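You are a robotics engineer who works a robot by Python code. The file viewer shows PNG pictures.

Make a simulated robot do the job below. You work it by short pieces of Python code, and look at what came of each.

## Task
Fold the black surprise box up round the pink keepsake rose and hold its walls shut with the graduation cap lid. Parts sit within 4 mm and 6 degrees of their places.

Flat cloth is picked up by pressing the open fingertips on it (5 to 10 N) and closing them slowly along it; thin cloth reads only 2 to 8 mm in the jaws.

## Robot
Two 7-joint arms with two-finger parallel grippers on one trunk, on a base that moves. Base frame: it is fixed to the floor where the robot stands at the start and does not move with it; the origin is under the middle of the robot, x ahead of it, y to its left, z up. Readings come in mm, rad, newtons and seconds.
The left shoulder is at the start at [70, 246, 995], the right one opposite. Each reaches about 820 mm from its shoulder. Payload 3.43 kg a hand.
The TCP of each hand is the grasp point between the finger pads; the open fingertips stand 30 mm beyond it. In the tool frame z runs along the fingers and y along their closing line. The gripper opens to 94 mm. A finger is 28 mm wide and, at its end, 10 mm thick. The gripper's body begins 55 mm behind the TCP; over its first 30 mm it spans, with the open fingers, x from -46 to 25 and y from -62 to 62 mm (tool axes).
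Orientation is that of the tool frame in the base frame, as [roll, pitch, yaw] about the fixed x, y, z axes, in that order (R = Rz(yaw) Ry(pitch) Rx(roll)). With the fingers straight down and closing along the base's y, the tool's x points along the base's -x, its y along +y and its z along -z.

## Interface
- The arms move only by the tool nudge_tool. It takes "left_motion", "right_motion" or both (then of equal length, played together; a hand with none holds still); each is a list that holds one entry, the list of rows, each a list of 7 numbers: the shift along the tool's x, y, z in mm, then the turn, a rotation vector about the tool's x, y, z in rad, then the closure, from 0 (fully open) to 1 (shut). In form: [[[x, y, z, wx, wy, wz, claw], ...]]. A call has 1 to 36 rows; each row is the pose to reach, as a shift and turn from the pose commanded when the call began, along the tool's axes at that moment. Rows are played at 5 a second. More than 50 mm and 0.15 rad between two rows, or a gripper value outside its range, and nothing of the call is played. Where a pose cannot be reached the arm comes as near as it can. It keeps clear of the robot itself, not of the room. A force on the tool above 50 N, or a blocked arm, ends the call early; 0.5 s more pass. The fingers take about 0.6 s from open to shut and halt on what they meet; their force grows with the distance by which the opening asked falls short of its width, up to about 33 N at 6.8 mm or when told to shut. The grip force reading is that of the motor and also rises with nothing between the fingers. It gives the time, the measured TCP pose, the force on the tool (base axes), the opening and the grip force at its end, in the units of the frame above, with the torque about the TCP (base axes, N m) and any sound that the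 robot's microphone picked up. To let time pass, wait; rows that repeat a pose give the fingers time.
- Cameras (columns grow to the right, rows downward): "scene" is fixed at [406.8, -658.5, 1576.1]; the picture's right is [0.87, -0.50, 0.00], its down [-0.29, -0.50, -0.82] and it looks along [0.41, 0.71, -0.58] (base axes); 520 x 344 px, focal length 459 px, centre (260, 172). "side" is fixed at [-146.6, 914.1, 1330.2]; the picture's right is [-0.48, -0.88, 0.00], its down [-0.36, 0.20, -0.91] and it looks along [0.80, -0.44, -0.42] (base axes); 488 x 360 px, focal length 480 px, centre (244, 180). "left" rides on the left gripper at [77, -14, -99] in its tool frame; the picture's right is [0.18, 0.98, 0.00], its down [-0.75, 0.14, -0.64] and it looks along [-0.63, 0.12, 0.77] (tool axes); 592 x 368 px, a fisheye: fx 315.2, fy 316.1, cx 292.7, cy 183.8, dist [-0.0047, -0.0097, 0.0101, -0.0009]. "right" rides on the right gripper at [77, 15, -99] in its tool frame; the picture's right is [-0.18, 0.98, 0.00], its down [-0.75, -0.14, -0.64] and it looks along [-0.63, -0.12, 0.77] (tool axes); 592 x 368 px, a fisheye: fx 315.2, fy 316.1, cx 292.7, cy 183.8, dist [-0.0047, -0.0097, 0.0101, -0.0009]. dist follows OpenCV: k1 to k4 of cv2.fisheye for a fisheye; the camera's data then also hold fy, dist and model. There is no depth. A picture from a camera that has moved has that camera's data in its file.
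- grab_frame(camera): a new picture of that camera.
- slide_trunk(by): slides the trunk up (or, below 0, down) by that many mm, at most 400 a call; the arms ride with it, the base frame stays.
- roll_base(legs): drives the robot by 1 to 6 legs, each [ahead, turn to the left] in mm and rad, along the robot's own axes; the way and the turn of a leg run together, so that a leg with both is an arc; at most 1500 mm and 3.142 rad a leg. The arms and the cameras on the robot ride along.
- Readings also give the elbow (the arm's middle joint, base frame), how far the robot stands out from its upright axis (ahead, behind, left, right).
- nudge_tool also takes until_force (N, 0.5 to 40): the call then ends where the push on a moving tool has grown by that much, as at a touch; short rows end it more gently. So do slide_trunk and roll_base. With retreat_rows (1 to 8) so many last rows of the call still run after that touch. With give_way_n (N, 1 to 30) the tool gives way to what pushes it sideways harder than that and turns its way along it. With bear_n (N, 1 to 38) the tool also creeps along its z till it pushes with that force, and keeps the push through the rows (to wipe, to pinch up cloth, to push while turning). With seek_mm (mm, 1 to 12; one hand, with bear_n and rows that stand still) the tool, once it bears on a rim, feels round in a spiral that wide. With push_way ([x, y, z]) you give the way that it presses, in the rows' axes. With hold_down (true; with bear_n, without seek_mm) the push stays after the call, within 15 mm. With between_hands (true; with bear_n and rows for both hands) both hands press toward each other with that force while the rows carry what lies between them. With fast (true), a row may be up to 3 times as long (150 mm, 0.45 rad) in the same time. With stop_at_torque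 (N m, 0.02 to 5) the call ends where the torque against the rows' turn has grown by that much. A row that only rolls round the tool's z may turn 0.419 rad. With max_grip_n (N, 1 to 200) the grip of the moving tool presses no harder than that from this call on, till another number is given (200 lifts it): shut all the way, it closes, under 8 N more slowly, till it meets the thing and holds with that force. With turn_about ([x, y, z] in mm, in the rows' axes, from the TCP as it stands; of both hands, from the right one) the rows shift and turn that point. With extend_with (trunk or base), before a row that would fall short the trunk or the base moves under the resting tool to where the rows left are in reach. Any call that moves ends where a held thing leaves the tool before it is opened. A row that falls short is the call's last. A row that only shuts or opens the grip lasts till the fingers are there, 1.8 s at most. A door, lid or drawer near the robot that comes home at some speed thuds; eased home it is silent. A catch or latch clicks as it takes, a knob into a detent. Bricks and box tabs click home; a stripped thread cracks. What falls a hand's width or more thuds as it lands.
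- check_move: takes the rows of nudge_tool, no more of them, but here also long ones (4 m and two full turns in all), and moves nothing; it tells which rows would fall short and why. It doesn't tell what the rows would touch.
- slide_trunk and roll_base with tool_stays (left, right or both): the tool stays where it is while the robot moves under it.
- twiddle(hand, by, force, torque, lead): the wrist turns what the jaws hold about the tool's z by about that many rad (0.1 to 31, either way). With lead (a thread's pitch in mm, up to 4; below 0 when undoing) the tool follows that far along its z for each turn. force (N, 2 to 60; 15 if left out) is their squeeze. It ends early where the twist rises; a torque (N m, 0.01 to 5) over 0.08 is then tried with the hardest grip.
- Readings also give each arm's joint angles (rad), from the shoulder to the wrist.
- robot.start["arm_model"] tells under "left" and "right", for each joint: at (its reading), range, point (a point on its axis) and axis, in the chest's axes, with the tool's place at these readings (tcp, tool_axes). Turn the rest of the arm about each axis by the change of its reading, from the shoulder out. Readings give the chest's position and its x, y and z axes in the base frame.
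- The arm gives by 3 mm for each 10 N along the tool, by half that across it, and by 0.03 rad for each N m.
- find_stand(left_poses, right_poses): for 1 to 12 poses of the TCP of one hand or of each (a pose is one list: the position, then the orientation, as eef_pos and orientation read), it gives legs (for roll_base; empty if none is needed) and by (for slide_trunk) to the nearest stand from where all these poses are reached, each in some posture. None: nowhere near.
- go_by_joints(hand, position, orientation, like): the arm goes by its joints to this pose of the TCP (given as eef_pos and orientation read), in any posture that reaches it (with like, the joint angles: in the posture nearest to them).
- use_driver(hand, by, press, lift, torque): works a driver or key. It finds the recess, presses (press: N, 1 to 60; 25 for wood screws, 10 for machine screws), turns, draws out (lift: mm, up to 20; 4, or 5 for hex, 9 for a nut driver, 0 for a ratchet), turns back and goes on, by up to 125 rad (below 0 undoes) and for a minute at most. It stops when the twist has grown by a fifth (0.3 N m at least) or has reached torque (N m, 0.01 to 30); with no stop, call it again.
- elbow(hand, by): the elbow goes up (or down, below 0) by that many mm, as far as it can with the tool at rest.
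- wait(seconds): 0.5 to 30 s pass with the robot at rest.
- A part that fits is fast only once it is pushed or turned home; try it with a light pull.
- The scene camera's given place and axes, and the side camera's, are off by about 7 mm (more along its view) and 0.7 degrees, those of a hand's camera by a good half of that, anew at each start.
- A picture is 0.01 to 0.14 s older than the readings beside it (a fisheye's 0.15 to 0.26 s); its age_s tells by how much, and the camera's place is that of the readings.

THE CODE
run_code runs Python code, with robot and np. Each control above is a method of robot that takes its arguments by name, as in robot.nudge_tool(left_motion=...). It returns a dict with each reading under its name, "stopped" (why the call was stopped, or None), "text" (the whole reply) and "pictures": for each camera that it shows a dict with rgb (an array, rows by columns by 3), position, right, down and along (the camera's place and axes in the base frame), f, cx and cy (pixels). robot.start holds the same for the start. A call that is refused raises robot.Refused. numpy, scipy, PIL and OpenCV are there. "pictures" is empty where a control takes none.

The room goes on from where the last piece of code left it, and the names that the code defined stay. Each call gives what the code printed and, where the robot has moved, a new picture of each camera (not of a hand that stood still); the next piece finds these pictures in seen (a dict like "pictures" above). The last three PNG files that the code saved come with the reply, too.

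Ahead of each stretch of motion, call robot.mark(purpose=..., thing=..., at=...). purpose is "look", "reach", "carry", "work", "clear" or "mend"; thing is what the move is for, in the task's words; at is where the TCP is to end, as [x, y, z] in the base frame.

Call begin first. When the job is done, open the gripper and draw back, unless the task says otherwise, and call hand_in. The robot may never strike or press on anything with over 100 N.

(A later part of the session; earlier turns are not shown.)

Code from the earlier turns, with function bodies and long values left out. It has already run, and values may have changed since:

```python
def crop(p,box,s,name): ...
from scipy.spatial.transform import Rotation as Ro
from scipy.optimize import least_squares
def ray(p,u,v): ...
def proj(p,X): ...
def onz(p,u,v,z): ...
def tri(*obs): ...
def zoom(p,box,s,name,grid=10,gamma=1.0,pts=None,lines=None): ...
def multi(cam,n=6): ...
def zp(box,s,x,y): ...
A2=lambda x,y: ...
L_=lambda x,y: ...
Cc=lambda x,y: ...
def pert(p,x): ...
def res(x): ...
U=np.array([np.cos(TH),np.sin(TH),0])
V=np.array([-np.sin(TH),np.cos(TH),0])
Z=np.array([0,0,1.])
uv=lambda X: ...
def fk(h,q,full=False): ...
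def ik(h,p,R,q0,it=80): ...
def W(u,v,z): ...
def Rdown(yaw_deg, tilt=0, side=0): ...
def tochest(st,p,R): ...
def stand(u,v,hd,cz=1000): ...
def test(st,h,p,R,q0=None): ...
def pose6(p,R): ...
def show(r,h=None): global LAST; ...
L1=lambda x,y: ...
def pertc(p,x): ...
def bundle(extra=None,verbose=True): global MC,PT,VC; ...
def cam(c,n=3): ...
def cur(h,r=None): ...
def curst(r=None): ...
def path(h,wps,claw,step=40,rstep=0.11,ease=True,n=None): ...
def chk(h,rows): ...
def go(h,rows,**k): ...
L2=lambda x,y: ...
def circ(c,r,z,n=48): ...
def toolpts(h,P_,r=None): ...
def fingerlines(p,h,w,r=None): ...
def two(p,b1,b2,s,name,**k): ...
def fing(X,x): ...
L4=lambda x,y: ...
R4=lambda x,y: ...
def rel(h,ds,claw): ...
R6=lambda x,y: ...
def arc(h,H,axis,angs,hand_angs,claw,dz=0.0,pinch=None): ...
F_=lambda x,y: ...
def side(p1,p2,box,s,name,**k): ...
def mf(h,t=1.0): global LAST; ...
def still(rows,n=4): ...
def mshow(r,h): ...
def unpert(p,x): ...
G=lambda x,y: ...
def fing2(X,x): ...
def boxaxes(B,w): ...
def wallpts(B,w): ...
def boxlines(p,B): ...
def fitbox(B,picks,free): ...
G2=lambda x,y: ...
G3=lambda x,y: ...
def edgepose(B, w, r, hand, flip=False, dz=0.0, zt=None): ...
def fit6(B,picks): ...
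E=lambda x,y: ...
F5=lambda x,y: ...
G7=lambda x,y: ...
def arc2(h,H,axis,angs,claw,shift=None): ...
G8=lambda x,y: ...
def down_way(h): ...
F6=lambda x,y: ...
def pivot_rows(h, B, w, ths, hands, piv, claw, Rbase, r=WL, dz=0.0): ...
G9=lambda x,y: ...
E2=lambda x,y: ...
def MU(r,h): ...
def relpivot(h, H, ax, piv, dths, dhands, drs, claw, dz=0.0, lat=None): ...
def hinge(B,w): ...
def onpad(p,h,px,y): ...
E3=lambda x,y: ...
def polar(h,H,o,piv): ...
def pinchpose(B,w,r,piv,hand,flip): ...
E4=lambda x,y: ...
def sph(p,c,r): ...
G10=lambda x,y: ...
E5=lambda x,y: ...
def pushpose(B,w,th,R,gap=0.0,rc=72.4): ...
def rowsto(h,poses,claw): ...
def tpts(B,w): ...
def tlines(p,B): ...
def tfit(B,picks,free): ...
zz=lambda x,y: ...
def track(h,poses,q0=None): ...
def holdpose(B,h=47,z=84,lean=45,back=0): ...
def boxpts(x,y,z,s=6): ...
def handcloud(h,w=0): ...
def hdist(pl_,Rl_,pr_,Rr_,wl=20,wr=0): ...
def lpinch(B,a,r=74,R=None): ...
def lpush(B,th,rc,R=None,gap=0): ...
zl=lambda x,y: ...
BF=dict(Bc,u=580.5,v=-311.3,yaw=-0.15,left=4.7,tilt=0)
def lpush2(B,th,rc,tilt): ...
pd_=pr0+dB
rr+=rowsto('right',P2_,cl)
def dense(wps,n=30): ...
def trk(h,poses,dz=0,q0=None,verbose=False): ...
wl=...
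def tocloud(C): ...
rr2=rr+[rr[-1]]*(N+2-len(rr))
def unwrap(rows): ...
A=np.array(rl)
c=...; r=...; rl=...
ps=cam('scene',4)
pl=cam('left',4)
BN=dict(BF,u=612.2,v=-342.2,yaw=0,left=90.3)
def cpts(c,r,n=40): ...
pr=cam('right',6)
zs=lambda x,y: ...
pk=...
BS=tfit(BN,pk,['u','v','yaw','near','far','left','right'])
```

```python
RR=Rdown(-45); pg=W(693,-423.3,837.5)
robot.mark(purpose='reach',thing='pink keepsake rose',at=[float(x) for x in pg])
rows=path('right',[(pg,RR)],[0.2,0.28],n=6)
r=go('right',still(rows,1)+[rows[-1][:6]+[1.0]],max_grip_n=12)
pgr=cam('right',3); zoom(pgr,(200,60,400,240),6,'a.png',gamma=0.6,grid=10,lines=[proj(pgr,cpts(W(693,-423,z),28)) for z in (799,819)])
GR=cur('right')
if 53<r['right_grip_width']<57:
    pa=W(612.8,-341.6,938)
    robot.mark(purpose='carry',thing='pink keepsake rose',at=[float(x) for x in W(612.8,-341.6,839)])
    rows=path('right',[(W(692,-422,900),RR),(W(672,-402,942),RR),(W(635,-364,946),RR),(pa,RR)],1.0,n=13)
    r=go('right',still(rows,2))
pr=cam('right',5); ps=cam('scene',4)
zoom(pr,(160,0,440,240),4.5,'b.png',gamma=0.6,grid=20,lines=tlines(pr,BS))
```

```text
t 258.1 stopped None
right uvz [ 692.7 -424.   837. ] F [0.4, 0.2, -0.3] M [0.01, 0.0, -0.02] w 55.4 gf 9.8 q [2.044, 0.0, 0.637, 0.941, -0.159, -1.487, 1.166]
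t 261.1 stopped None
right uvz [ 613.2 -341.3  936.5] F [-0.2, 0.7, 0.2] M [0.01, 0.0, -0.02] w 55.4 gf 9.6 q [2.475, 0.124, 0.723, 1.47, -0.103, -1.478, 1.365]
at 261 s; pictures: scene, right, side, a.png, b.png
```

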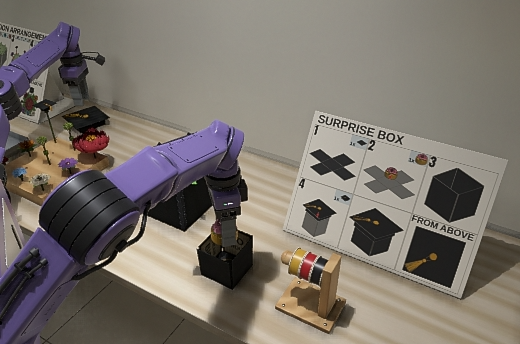

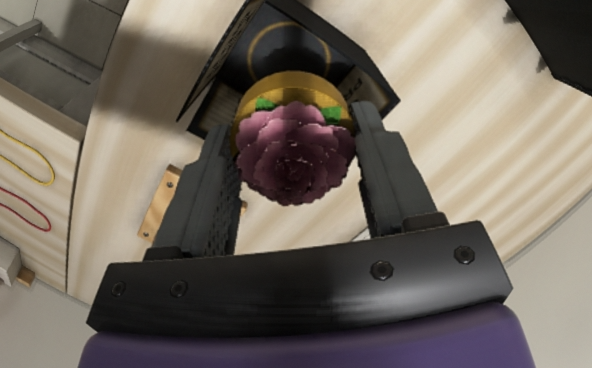

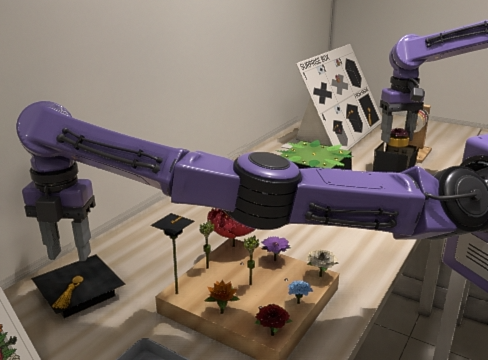

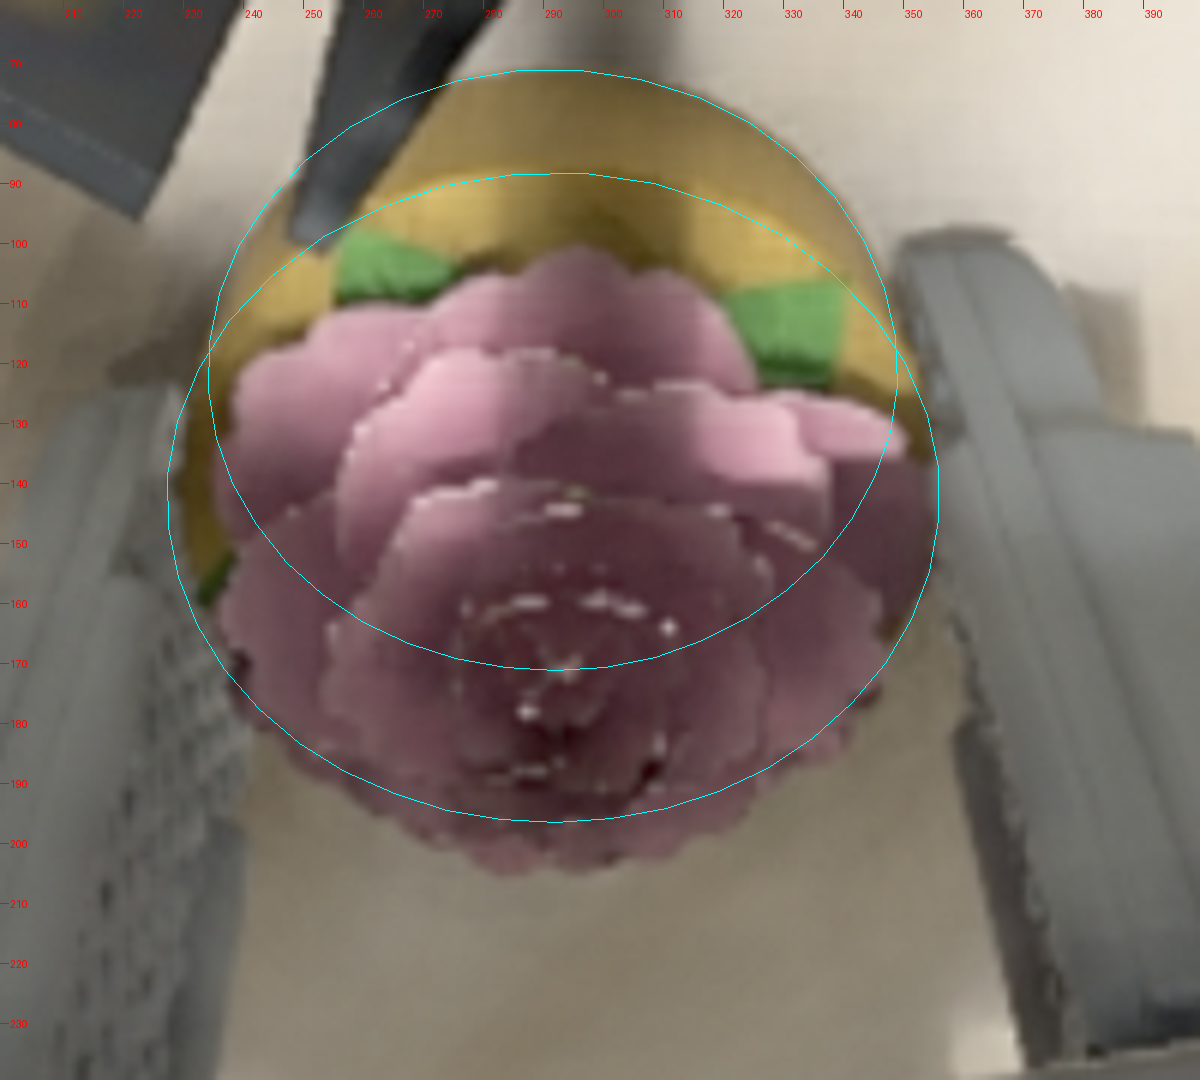

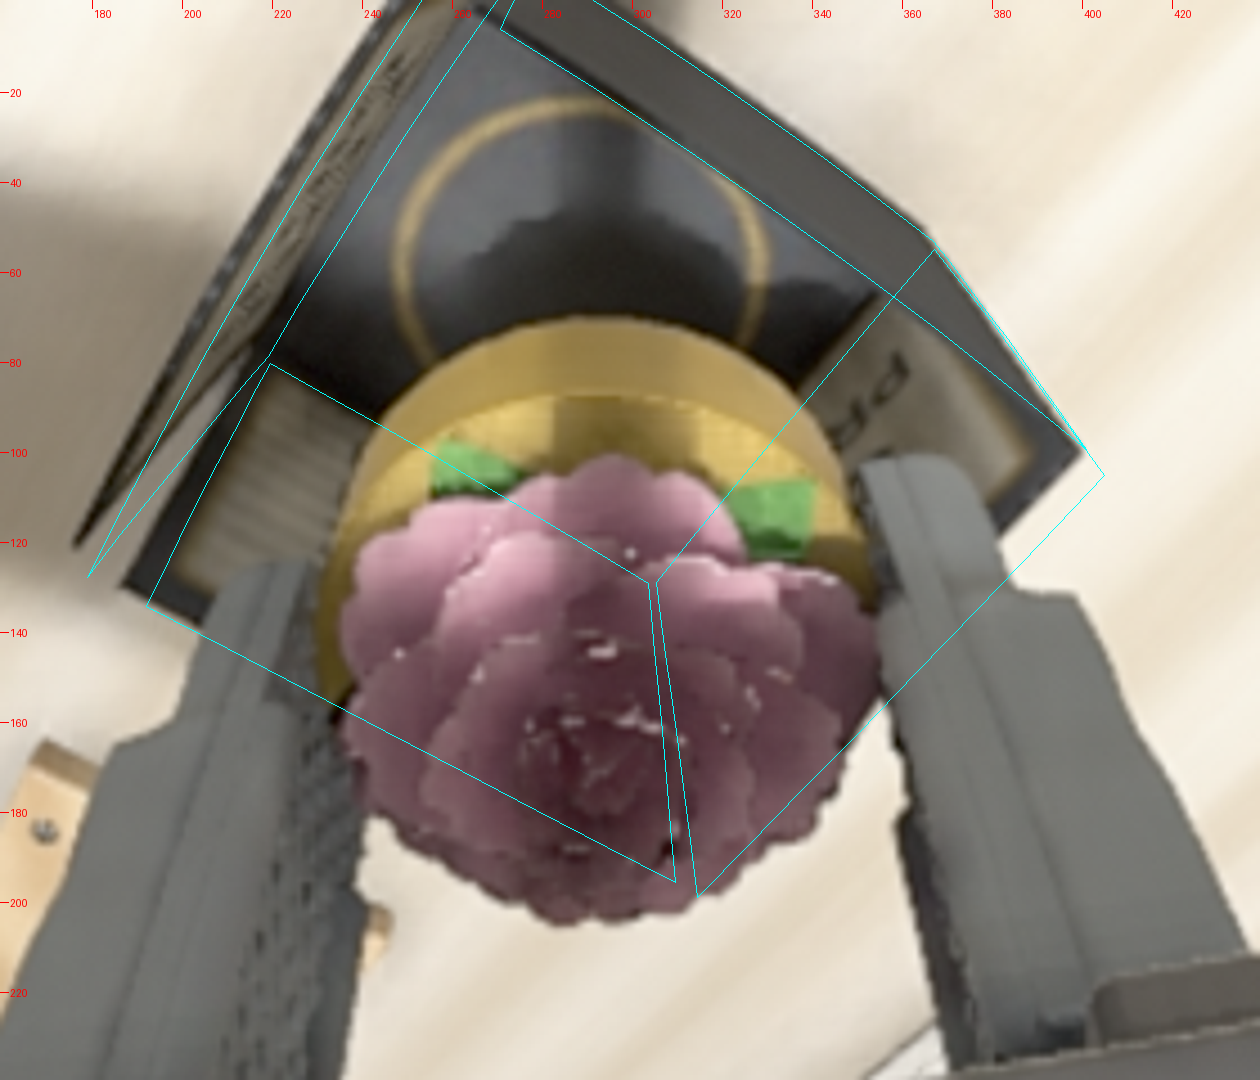

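```python
from scipy.ndimage import map_coordinates
def ringfit(p,c0,z,r0=30.3,angs=np.arange(0,360,4)):
    img=np.asarray(p['rgb'],float); y=img[...,0]-img[...,2]; out=[]
    for a in np.radians(angs):
        d=np.cos(a)*U+np.sin(a)*V; rs=np.linspace(r0-5,r0+5,41); P=c0+np.outer(rs,d); P[:,2]=z
        px=proj(p,P); v=map_coordinates(y,[px[:,1],px[:,0]],order=1)
        if v.max()>18 and v[:5].max()<0.35*v.max() and v[-5:].max()<0.35*v.max():
            w=np.clip(v-0.5*v.max(),0,None); out.append(c0+d*(rs@w/w.sum()))
    out=np.array([uv(x)[:2] for x in out])
    s=least_squares(lambda x: np.hypot(*(out-x[:2]).T)-x[2],[*uv(c0)[:2],r0],loss='soft_l1',f_scale=0.3)
    s2=least_squares(lambda x: np.hypot(*(out-x[:2]).T)-r0,[*uv(c0)[:2]],loss='soft_l1',f_scale=0.3)
    print(len(out),'pts',s.x.round(2),'fixed r',s2.x.round(2),'rms',s.fun.std().round(2)); return s.x
rc_=ringfit(pr,W(613,-341,0),800.2)
zb=lambda x,y: zp((160,0,440,240),4.5,x,y)
pk=[(pr,'near',2,zb(73,548)),(pr,'right',1,zb(121,587)),(pr,'far',2,zb(1081,453)),(pr,'left',0,zb(925,230)),(pr,'right',0,zb(264,362))]
BP=tfit(dict(BS,left=90.3,right=90.5,far=89,near=85.5),pk,['u','v','yaw'])
p,R=cur('right'); print('tilt of tool z',np.degrees([R[:,2]@U,R[:,2]@V]).round(2),'grasp',np.degrees([GR[1][:,2]@U,GR[1][:,2]@V]).round(2))
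ro=GR[1].T@(W(693,-423,800)-GR[0]); print('rose bottom in tool',ro.round(2),'now',uv(p+R@ro))
```

```text
17 pts [ 610.17 -340.45   29.95] fixed r [ 610.89 -341.06] rms 0.29
{'u': 610.66, 'v': -339.98, 'yaw': -0.75, 'near': 85.5, 'far': 89, 'left': 90.3, 'right': 90.5, 'tilt': 0} res [-0.3  1.6  0.6 -0.1  0.4 -0.   0.   0.1 -1.6 -3.7]
tilt of tool z [0.02 0.19] grasp [ 0.23 -0.02]
rose bottom in tool [ 0.66  0.84 37.  ] now [ 613.4 -340.1  899.5]
at 261 s; pictures: none, as the robot has not moved
```

```python
p,R=cur('right')
def ontool(pic,px,x=14):
    d=R.T@np.array(ray(pic,px)).ravel()[-3:]; c=R.T@(np.array(pic['position'])-p); t=(x-c[0])/d[0]; return (c+t*d).round(1)
try:
    for nm,q in [('R pad tip',(862,462)),('R tip outer',(965,475)),('R step in',(1005,590)),('R step out',(1075,597)),('R mid',(1165,770)),('R top',(1248,950)),('R pad top',(975,1040)),('L pad tip',(305,562)),('L tip outer',(215,590)),('L step in',(178,718)),('L step out',(112,748)),('L mid',(65,880)),('L top',(3,1010))]:
        print(nm,ontool(pr,zb(*q)))
except Exception as e: print(e)
```

```text
ray() missing 1 required positional argument: 'v'
at 261 s; pictures: none, as the robot has not moved
```

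```python
def ontool(pic,px,h='right',x=14):
    p,R=cur(h); c,d=ray(pic,*px); d=R.T@d; c=R.T@(c-p); t=(x-c[0])/d[0]; return (c+t*d).round(1)
for nm,q in [('R pad tip',(862,462)),('R tip outer',(965,475)),('R step in',(1005,590)),('R step out',(1075,597)),('R mid',(1165,770)),('R top',(1248,950)),('R pad top',(975,1040)),('L pad tip',(305,562)),('L tip outer',(215,590)),('L step in',(178,718)),('L step out',(112,748)),('L mid',(65,880)),('L top',(3,1010))]:
    print(nm,ontool(pr,zb(*q)))
```

```text
R pad tip [14.  28.8 28.7]
R tip outer [14.  37.8 23.1]
R step in [14.  36.5  2.2]
R step out [14.  41.8 -0.3]
R mid [ 14.  42. -23.]
R top [ 14.   42.  -40.4]
R pad top [ 14.   24.3 -43.7]
L pad tip [ 14.  -26.9  27.5]
L tip outer [ 14.  -36.3  25.4]
L step in [ 14.  -34.6   2.9]
L step out [ 14.  -40.3   0.1]
L mid [ 14.  -39.6 -17.2]
L top [ 14.  -40.7 -30.9]
at 261 s; pictures: none, as the robot has not moved
```

```python
RR=Rdown(-47)
p1=W(611.2,-341.3,922); p2=W(611.5,-341.3,845)
robot.mark(purpose='carry',thing='pink keepsake rose',at=[float(x) for x in W(611.5,-341.3,838)])
rows=path('right',[(p1,RR),(p2,RR)],1.0,n=8)
r=go('right',still(rows,2),until_force=3)
pr=cam('right',6); ps=cam('scene',4)
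p,R=cur('right'); print('rose bottom',uv(p+R@ro))
zoom(pr,(180,20,420,220),5,'b.png',gamma=0.45,grid=10,lines=[proj(pr,cpts(W(611.5,-341,800.2),30.3)),proj(pr,cpts(p+R@ro-Z,28))])
zoom(ps,(175,205,295,305),7,'a.png',gamma=0.6,lines=tlines(ps,BS))
```

```text
t 265.3 stopped None
right uvz [ 611.8 -342.8  845.8] F [-0.4, 0.3, -0.8] M [0.02, -0.01, 0.01] w 55.4 gf 9.6 q [2.358, 0.098, 0.663, 1.56, -0.269, -1.22, 1.365]
rose bottom [ 612.1 -341.8  808.8]
at 265 s; pictures: scene, right, side, b.png, a.png
```

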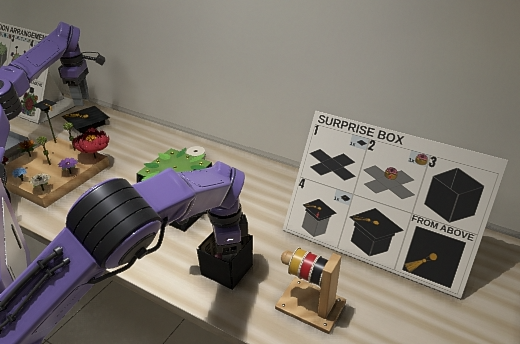

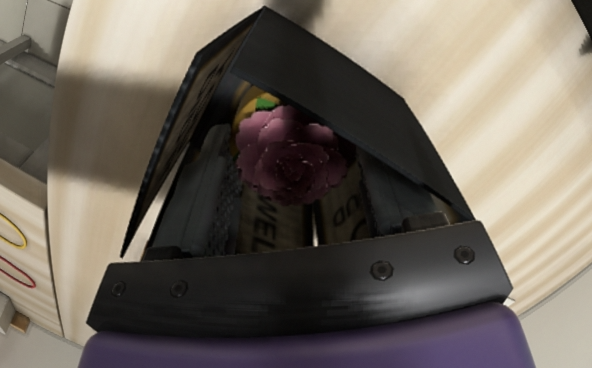

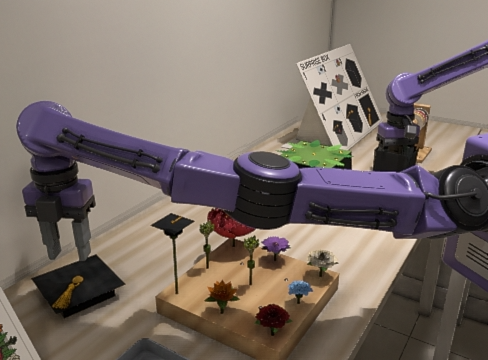

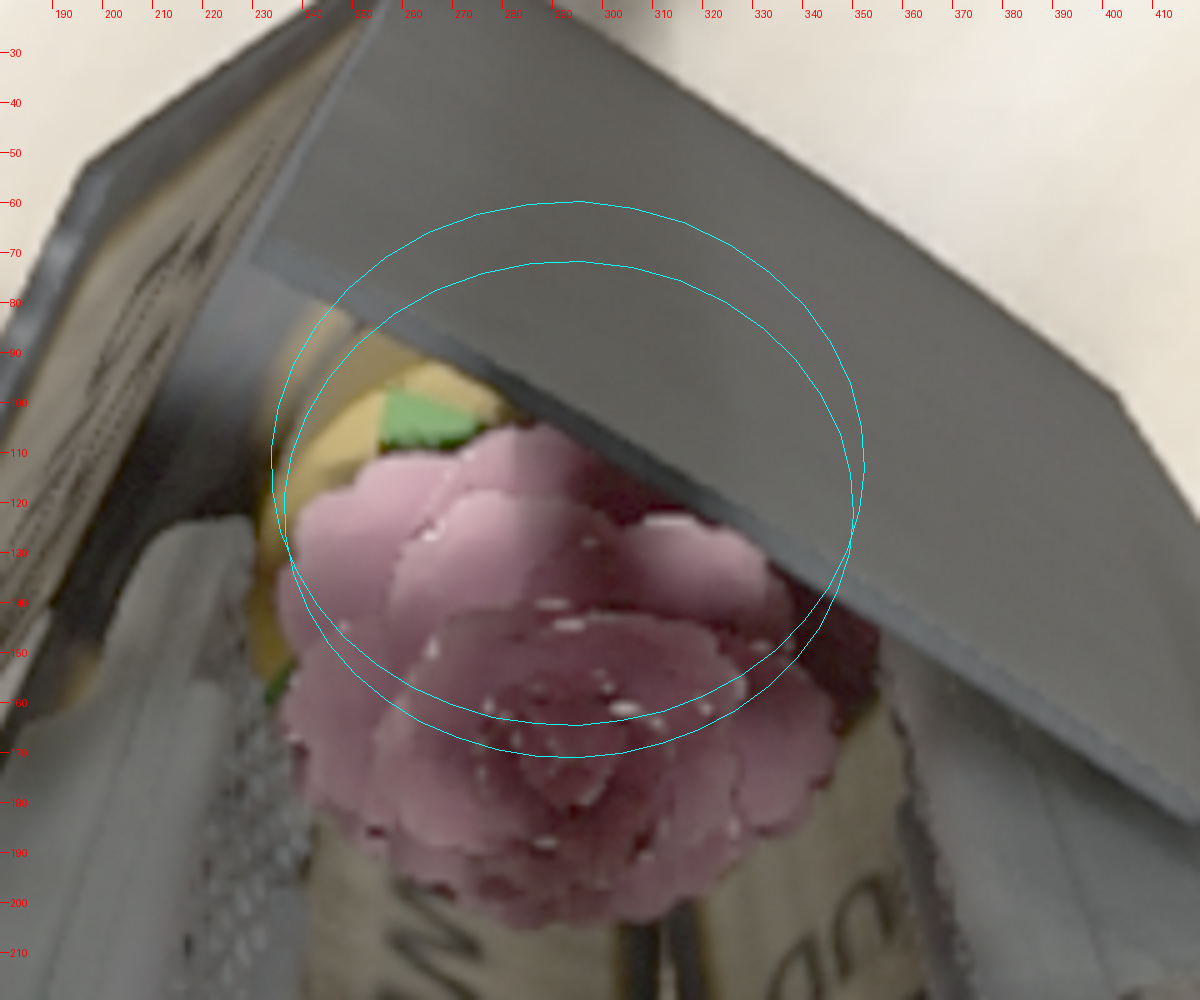

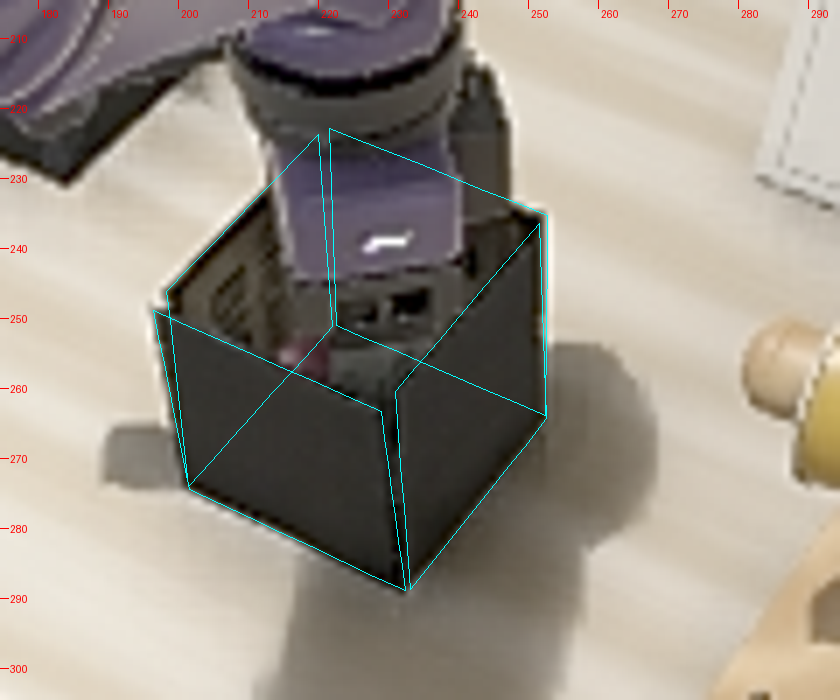

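```python
zoom(pr,(100,0,500,280),3.2,'b.png',gamma=0.45,grid=20,lines=tlines(pr,dict(BP,u=611.5,v=-341,yaw=-0.3)))
```

```text
at 265 s; pictures: b.png
```

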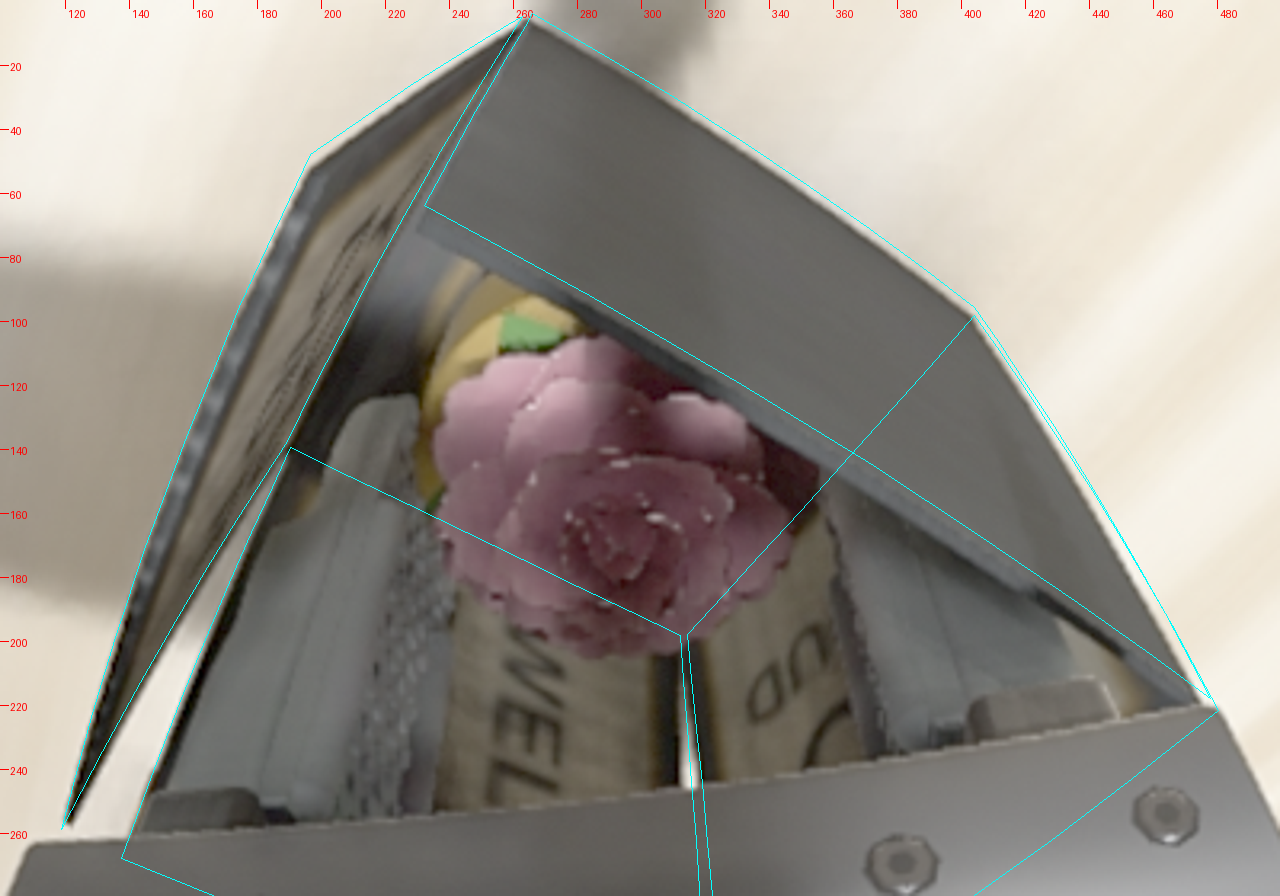

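```python
zc=lambda x,y: zp((100,0,500,280),3.2,x,y)
BQ=tfit(dict(BP,u=611.5,v=-341,yaw=-0.3),[(pr,'left',3,zc(529,22)),(pr,'left',0,zc(972,318)),(pr,'near',1,zc(313,168)),(pr,'near',2,zc(69,826)),(pr,'left',2,zc(419,222))],['u','v','yaw','near','left'])
p,R=cur('right'); e=W(BQ['u'],BQ['v'],0)-(p+R@ro); e[2]=0; print('err',e@U,e@V)
robot.mark(purpose='carry',thing='pink keepsake rose',at=[float(x) for x in p+e-Z*7.5])
r=go('right',rel('right',[e-Z*3,e-Z*5,e-Z*6.5,e-Z*7.5,e-Z*8.3,e-Z*9],1.0),until_force=2)
```

```text
{'u': 611.61, 'v': -341.91, 'yaw': -0.47, 'near': 85.71, 'far': 89, 'left': 90.54, 'right': 90.5, 'tilt': 0} res [ 0.7 -0.9 -0.2 -1.5  0.   0.3 -1.8  2.4  0.2  0.1]
err -0.4766912636794512 -0.1412651095444532
t 267.2 stopped stopped in row 6 (right hand): the force on the tool changed by as much as was asked; the commanded pose now lies on the row's line, as far along as the tool got
right uvz [ 611.  -340.3  836.9] F [-0.3, -0.7, 0.8] M [0.0, -0.01, 0.0] w 55.4 gf 9.5 q [2.349, 0.091, 0.656, 1.569, -0.281, -1.194, 1.361]
at 267 s; pictures: scene, right, side
```

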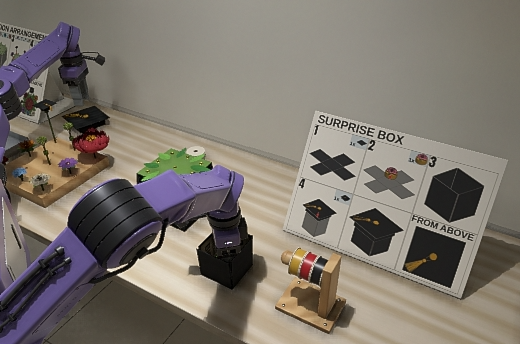

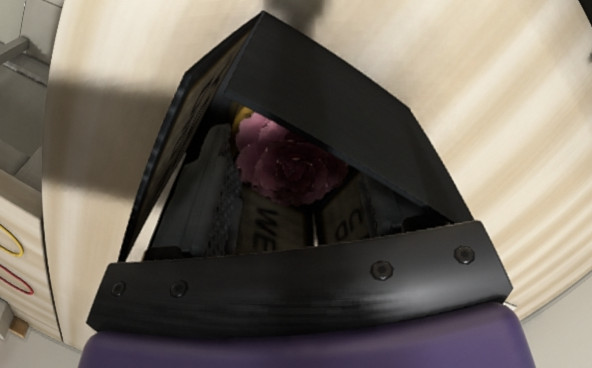

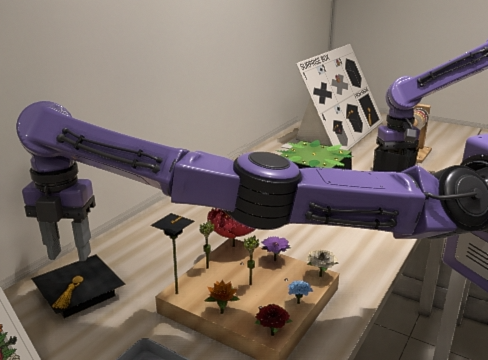

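```python
pr=cam('right',6); p,R=cur('right'); print('rose bottom',uv(p+R@ro),'tool tilt',np.degrees([R[:,2]@U,R[:,2]@V]).round(2))
zoom(pr,(100,0,500,280),3.2,'b.png',gamma=0.45,grid=20,lines=tlines(pr,BQ)+[proj(pr,cpts(p+R@ro+Z*19,28))])
```

```text
rose bottom [ 611.4 -339.4  799.9] tool tilt [ 0.3  -0.11]
at 267 s; pictures: b.png
```

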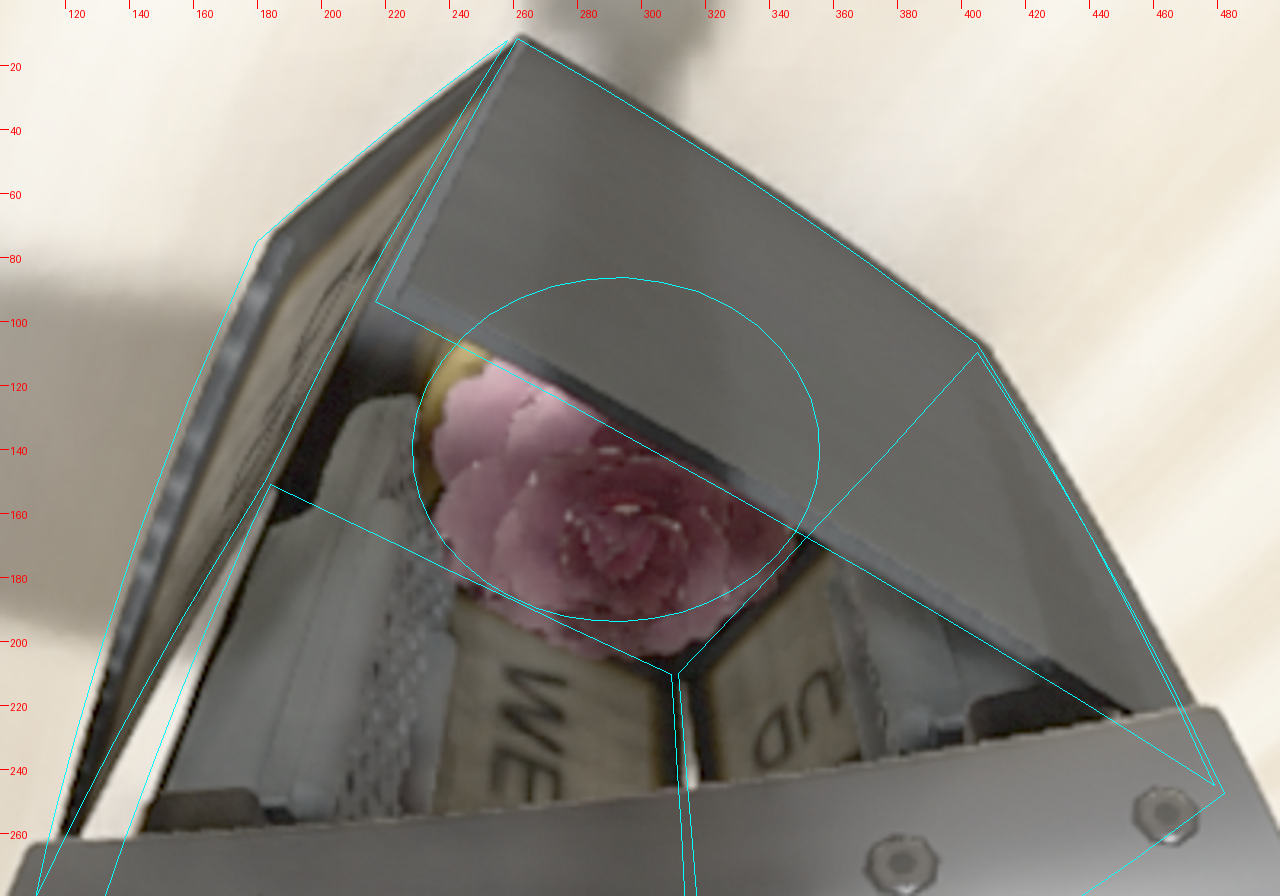

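```python
p,R=cur('right')
robot.mark(purpose='clear',thing='pink keepsake rose',at=[float(x) for x in p+Z*105])
rows=[[0,0,0,0,0,0,0.368]]*2+rel('right',[Z*z-V*0.5 for z in (3,10,22,38,56,74,90,101,106)],0.368)
r=go('right',still(rows,2))
pr=cam('right',6); ps=cam('scene',4)
rc_=ringfit(pr,W(611.5,-341,0),800.2)
zoom(pr,(170,0,420,200),5,'b.png',gamma=0.5,grid=10,lines=[proj(pr,cpts(W(611.5,-341,800.2),28)),proj(pr,cpts(W(611.5,-341,820),28))])
zoom(ps,(175,205,295,305),7,'a.png',gamma=0.6,lines=tlines(ps,BS))
```

```text
t 270.3 stopped None
right uvz [ 611.7 -340.8  943.1] F [-0.2, -0.8, -0.2] M [-0.02, -0.01, 0.0] w 59.2 gf 0.1 q [2.494, 0.117, 0.714, 1.471, -0.084, -1.484, 1.401]
Traceback (most recent call last):
  File "code117", line 6, in <module>
    rc_=ringfit(pr,W(611.5,-341,0),800.2)
  File "code110", line 10, in ringfit
    s=least_squares(lambda x: np.hypot(*(out-x[:2]).T)-x[2],[*uv(c0)[:2],r0],loss='soft_l1',f_scale=0.3)
  File "code110", line 10, in <lambda>
    s=least_squares(lambda x: np.hypot(*(out-x[:2]).T)-x[2],[*uv(c0)[:2],r0],loss='soft_l1',f_scale=0.3)
                                         ~~~^~~~~~
ValueError: operands could not be broadcast together with shapes (0,) (2,)
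at 270 s; pictures: scene, right, side
```

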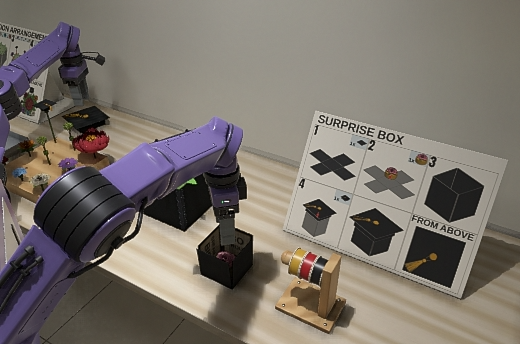

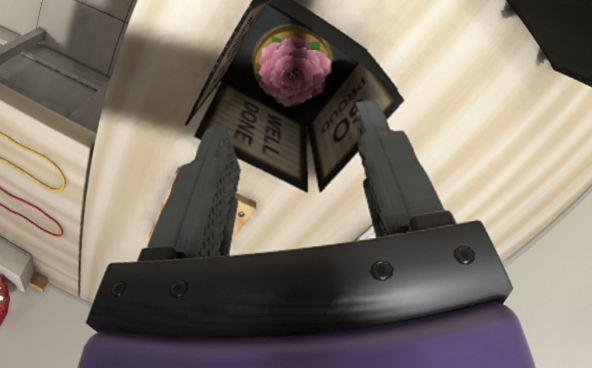

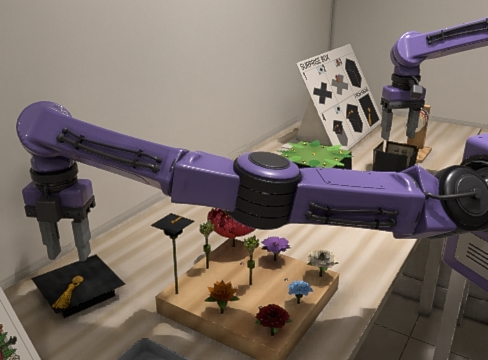

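```python
pr=cam('right',8); ps=cam('scene',4)
zoom(pr,(240,10,345,115),10,'b.png',gamma=0.5,grid=10)
zoom(pr,(170,0,420,200),5,'c.png',gamma=0.5,grid=10,lines=tlines(pr,BQ)+[proj(pr,cpts(W(611.5,-341,800.2),30.3)),proj(pr,cpts(W(611.5,-341,820),28))])
zoom(ps,(175,205,295,305),7,'a.png',gamma=0.6,lines=tlines(ps,BS))
```

```text
at 270 s; pictures: b.png, c.png, a.png
```

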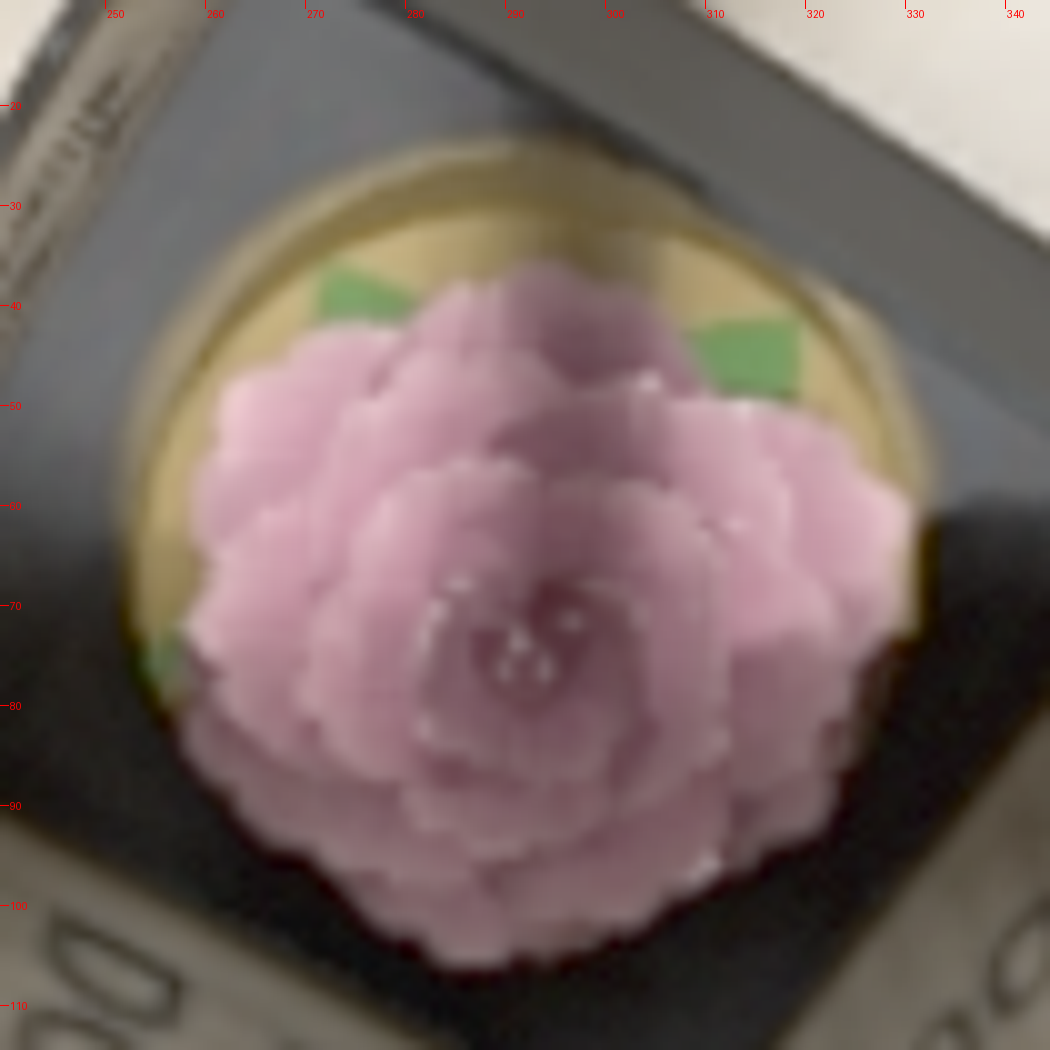

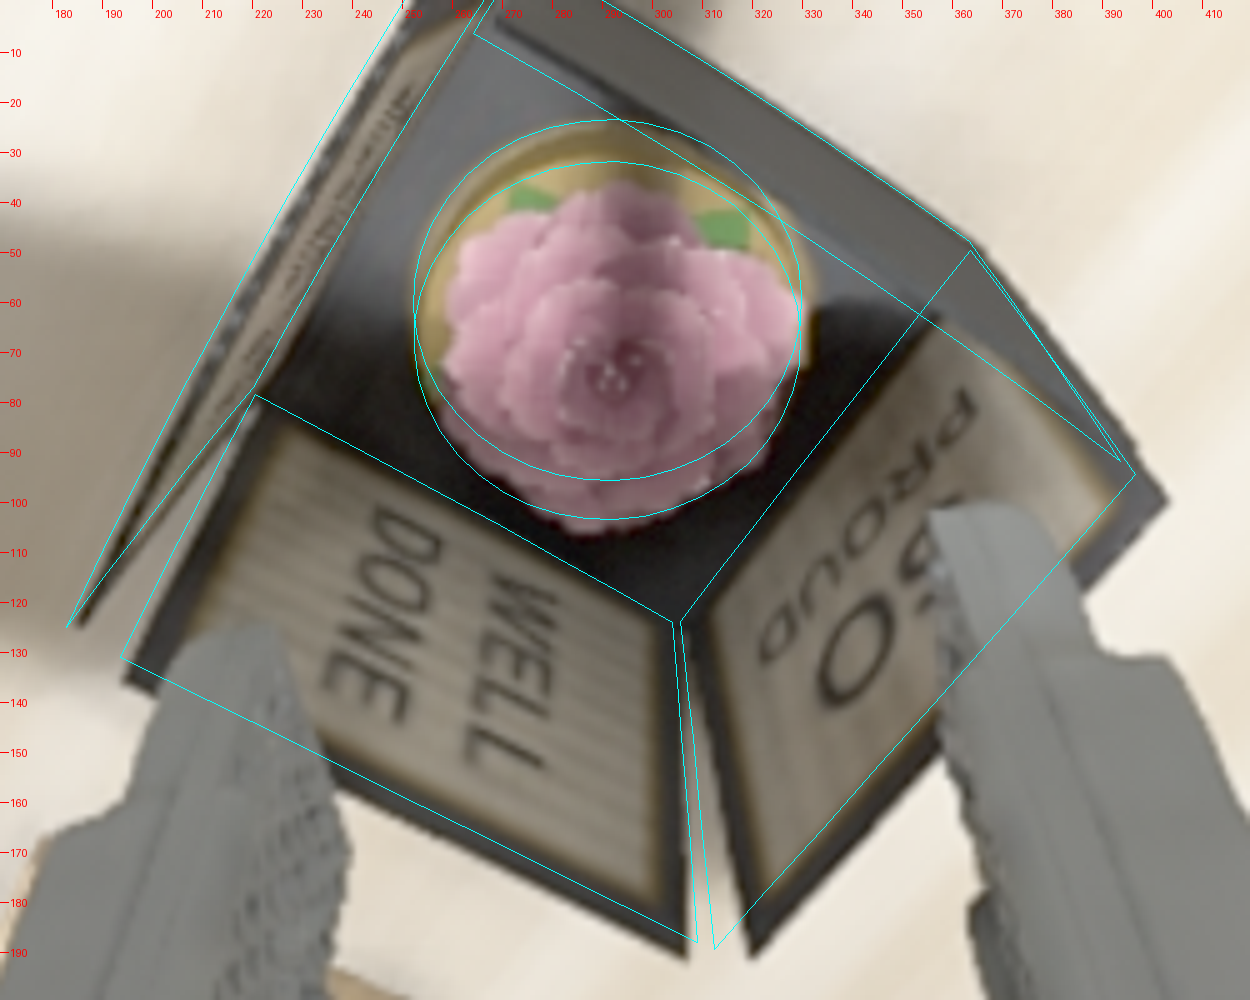

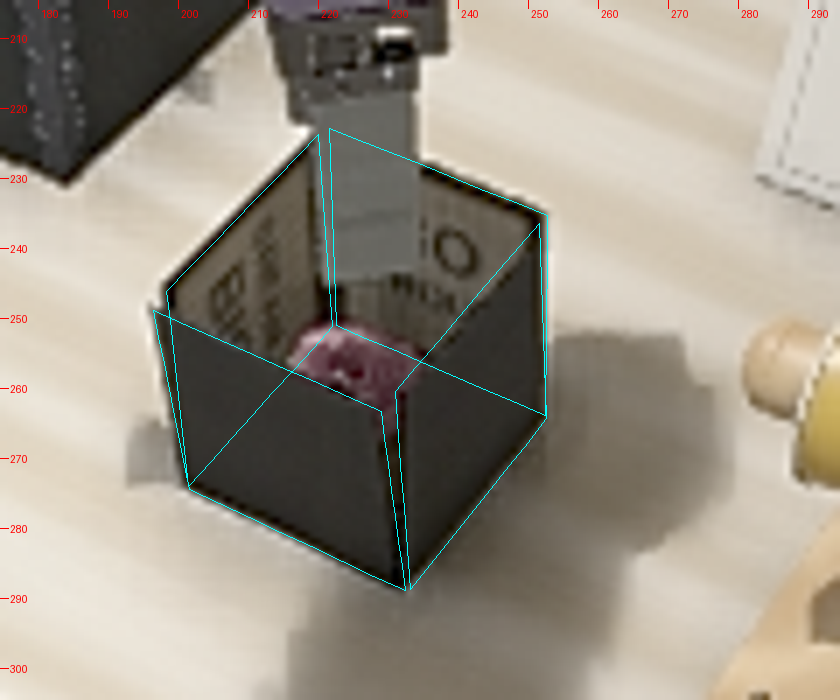

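```python
pl=cam('left',8); pd=cam('side',8); ps=cam('scene',8)
zl=lambda x,y: zp((120,0,480,260),3.5,x,y)
cs=[zl(175,267),zl(547,665),zl(1030,412)]
for z in (820,825,830):
    Q=np.array([uv(onz(pl,*c,z)) for c in cs]); print(z,Q.round(1).tolist(),np.linalg.norm(np.diff(Q,axis=0),axis=1).round(1),'centre',((Q[0]+Q[2])/2).round(1),'btn',uv(onz(pl,*zl(622,331),z+3)))
zoom(pl,(265,65,330,150),12,'c.png',gamma=0.7,grid=10)
two(pd,(20,240,135,330),(20,240,21,241),8,'b.png',gamma=0.5)
zoom(ps,(55,95,120,145),14,'a.png',gamma=0.5)
for hd,tl in ((20,50),(30,50),(40,50)):
    f=np.cos(np.radians(hd))*U+np.sin(np.radians(hd))*V
    pv=W(612,-341,895)-f*112
    print(hd); track('right',[(W(560,-380,950),Rdown(-15,20)),(pv,Rdown(hd,tl))])
```

```text
820 [[1002.6, 485.4, 820.0], [885.2, 523.1, 820.0], [847.1, 405.6, 820.0]] [123.3 123.5] centre [924.8 445.5 820. ] btn [924.8 445.2 823. ]
825 [[1002.0, 482.7, 825.0], [887.7, 519.5, 825.0], [850.5, 405.0, 825.0]] [120.1 120.4] centre [926.2 443.8 825. ] btn [926.3 443.5 828. ]
830 [[1001.5, 480.0, 830.0], [890.2, 515.8, 830.0], [854.0, 404.3, 830.0]] [116.9 117.2] centre [927.8 442.2 830. ] btn [927.8 441.8 833. ]
20
[ 560. -380.  950.] [ 2.69  0.49  0.7   1.95 -0.63 -1.08  0.93] 0.0
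[ 507. -379.  895.] [ 2.53  1.26  0.64  2.37 -1.28 -0.61  0.23] 0.0
30
[ 560. -380.  950.] [ 2.69  0.49  0.7   1.95 -0.63 -1.08  0.93] 0.0
[ 515. -397.  895.] [ 2.36  1.27  0.8   2.22 -0.88 -0.7  -0.26] 0.0
40
[ 560. -380.  950.] [ 2.69  0.49  0.7   1.95 -0.63 -1.08  0.93] 0.0
[ 526. -413.  895.] [ 2.18  1.22  0.96  2.05 -0.58 -0.86 -0.59] 0.0
at 270 s; pictures: c.png, b.png, a.png
```

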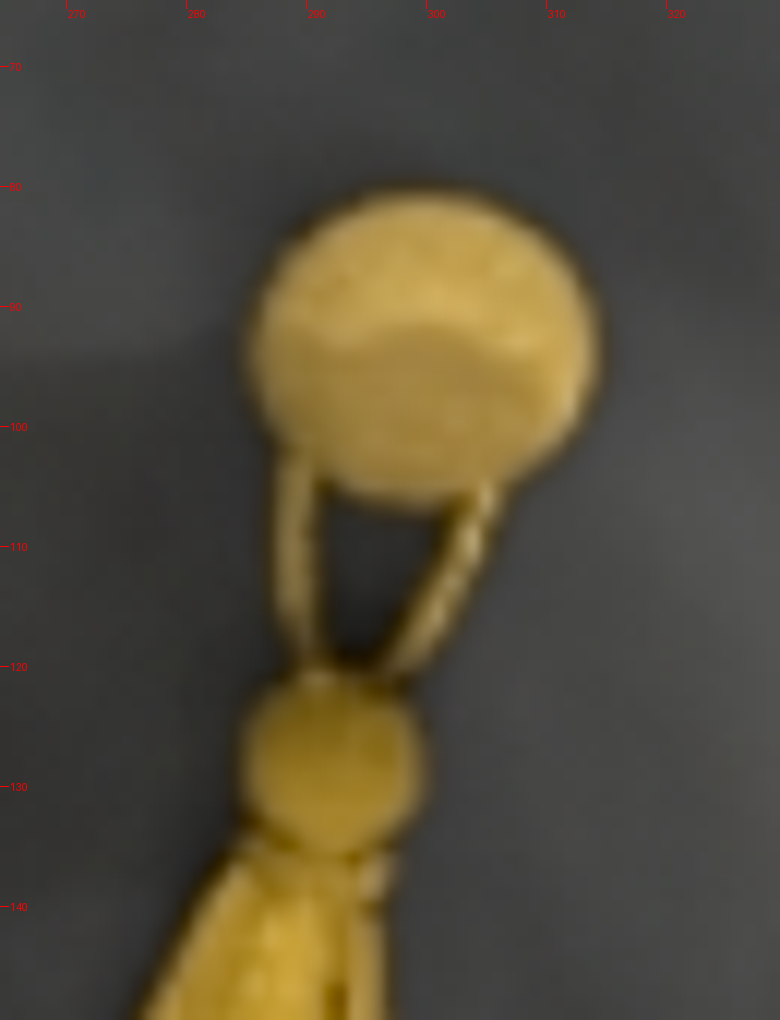

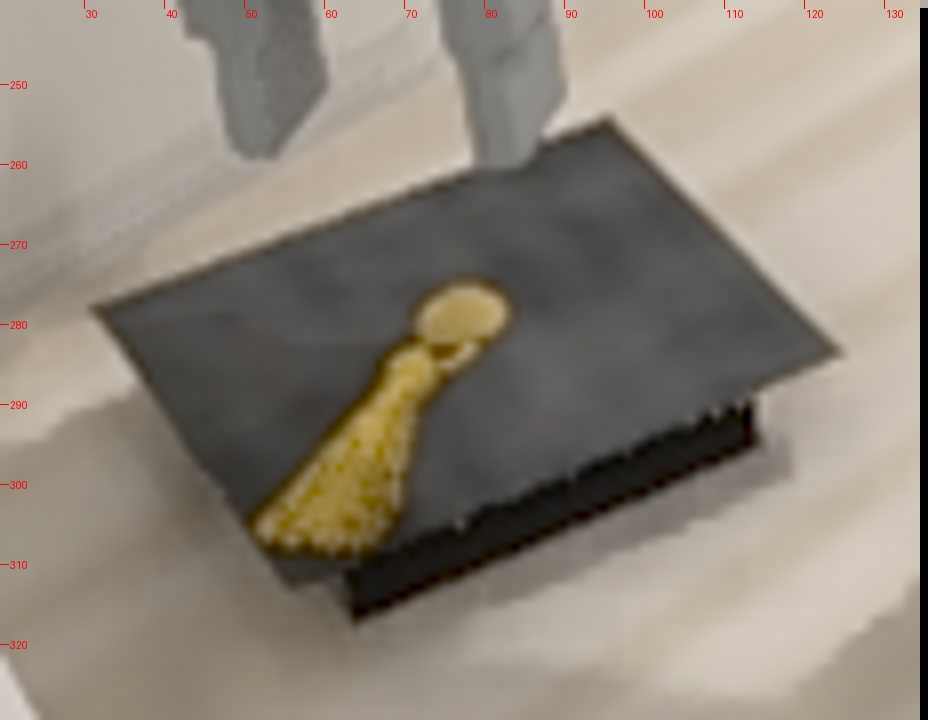

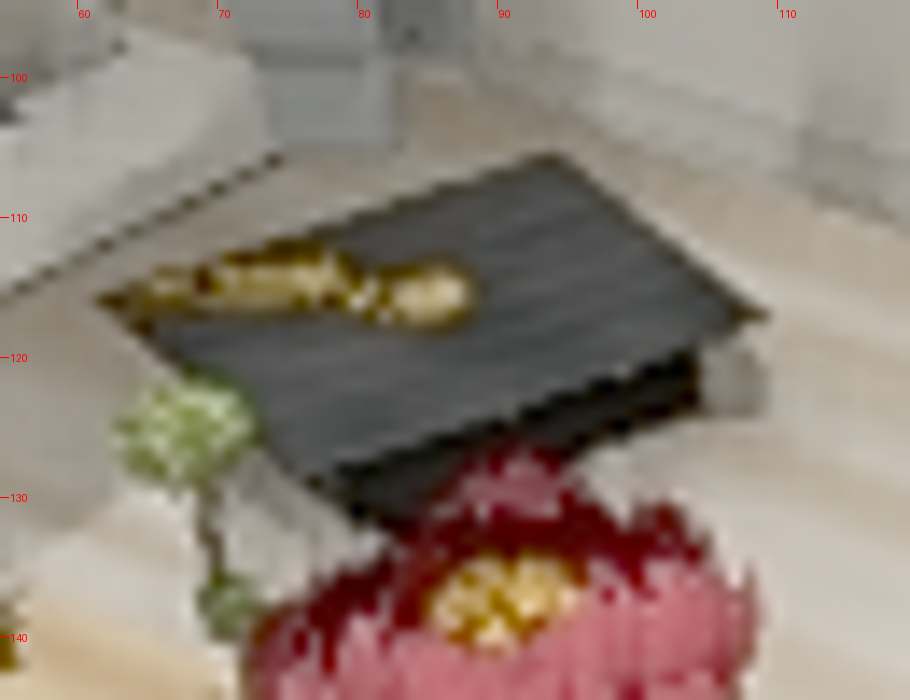

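```python
hd=28; f=np.cos(np.radians(hd))*U+np.sin(np.radians(hd))*V
pv=W(612,-341,897)-f*122; RV=Rdown(hd,50)
rr=path('right',[(W(570,-372,952),Rdown(-22,16)),(W(520,-392,928),Rdown(12,38)),(pv,RV)],[0.368,0.0],n=17)
A=np.array(rr); print(max((Ro.from_rotvec(A[i+1,3:6])*Ro.from_rotvec(A[i,3:6]).inv()).magnitude() for i in range(len(A)-1)))
p0,R0=cur('right'); dmin=1e9
for x in rr:
    p=p0+R0@np.array(x[:3]); R=R0@Ro.from_rotvec(x[3:6]).as_matrix(); C=tocloud(handcloud('right',94*(1-x[6]))@R.T+p)
    d=np.linalg.norm(np.maximum(np.abs(C-[610,-341,843])-[47,43,43],0),axis=1).min(); dmin=min(dmin,d)
print('min dist to box',dmin,'lowest',C[:,2].min(), 'v min',C[:,1].min())
RC=Rdown(117,0); pb=W(926.4,443.8,861)
rl=path('left',[(W(927,444,880),RC),(pb,RC)],[0.56,0.66],n=17)
c=robot.check_move(left_motion=[rl],right_motion=[rr]); print(c['text'][:400])
if 'every row' in c['text'] and dmin>12:
    robot.mark(purpose='reach',thing='graduation cap lid',at=[float(x) for x in pb-Z*5])
    r=robot.nudge_tool(left_motion=[still(rl,2)],right_motion=[still(rr,2)]); show(r)
    pl=cam('left',5); pr=cam('right',5)
    p,R=cur('left')
    zoom(pl,(220,70,380,200),7,'c.png',gamma=0.7,grid=10,lines=[proj(pl,cpts(W(926.3,443.7,828),9))])
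    zoom(pr,(150,60,450,280),4,'b.png',gamma=0.6,grid=20,lines=tlines(pr,BQ))
```

```text
0.11752877323470924
min dist to box 26.40641135395074 lowest 863.9116063649707 v min -516.2898905943003
every row is in reach
t 274.4 stopped None
left uvz [925.5 444.2 862.4] F [-0.1, -0.4, -0.3] M [0.0, -0.01, -0.04] w 32.3 gf 0.1 q [2.501, 1.485, 0.721, 0.798, 0.867, 2.065, -1.929]
right uvz [ 503.4 -399.9  898.5] F [0.6, -0.3, 0.6] M [0.01, 0.01, 0.01] w 94.1 gf 0.0 q [2.47, 1.304, 0.71, 2.262, -0.925, -0.719, -0.19]
at 274 s; pictures: scene, right, left, side, c.png, b.png
```

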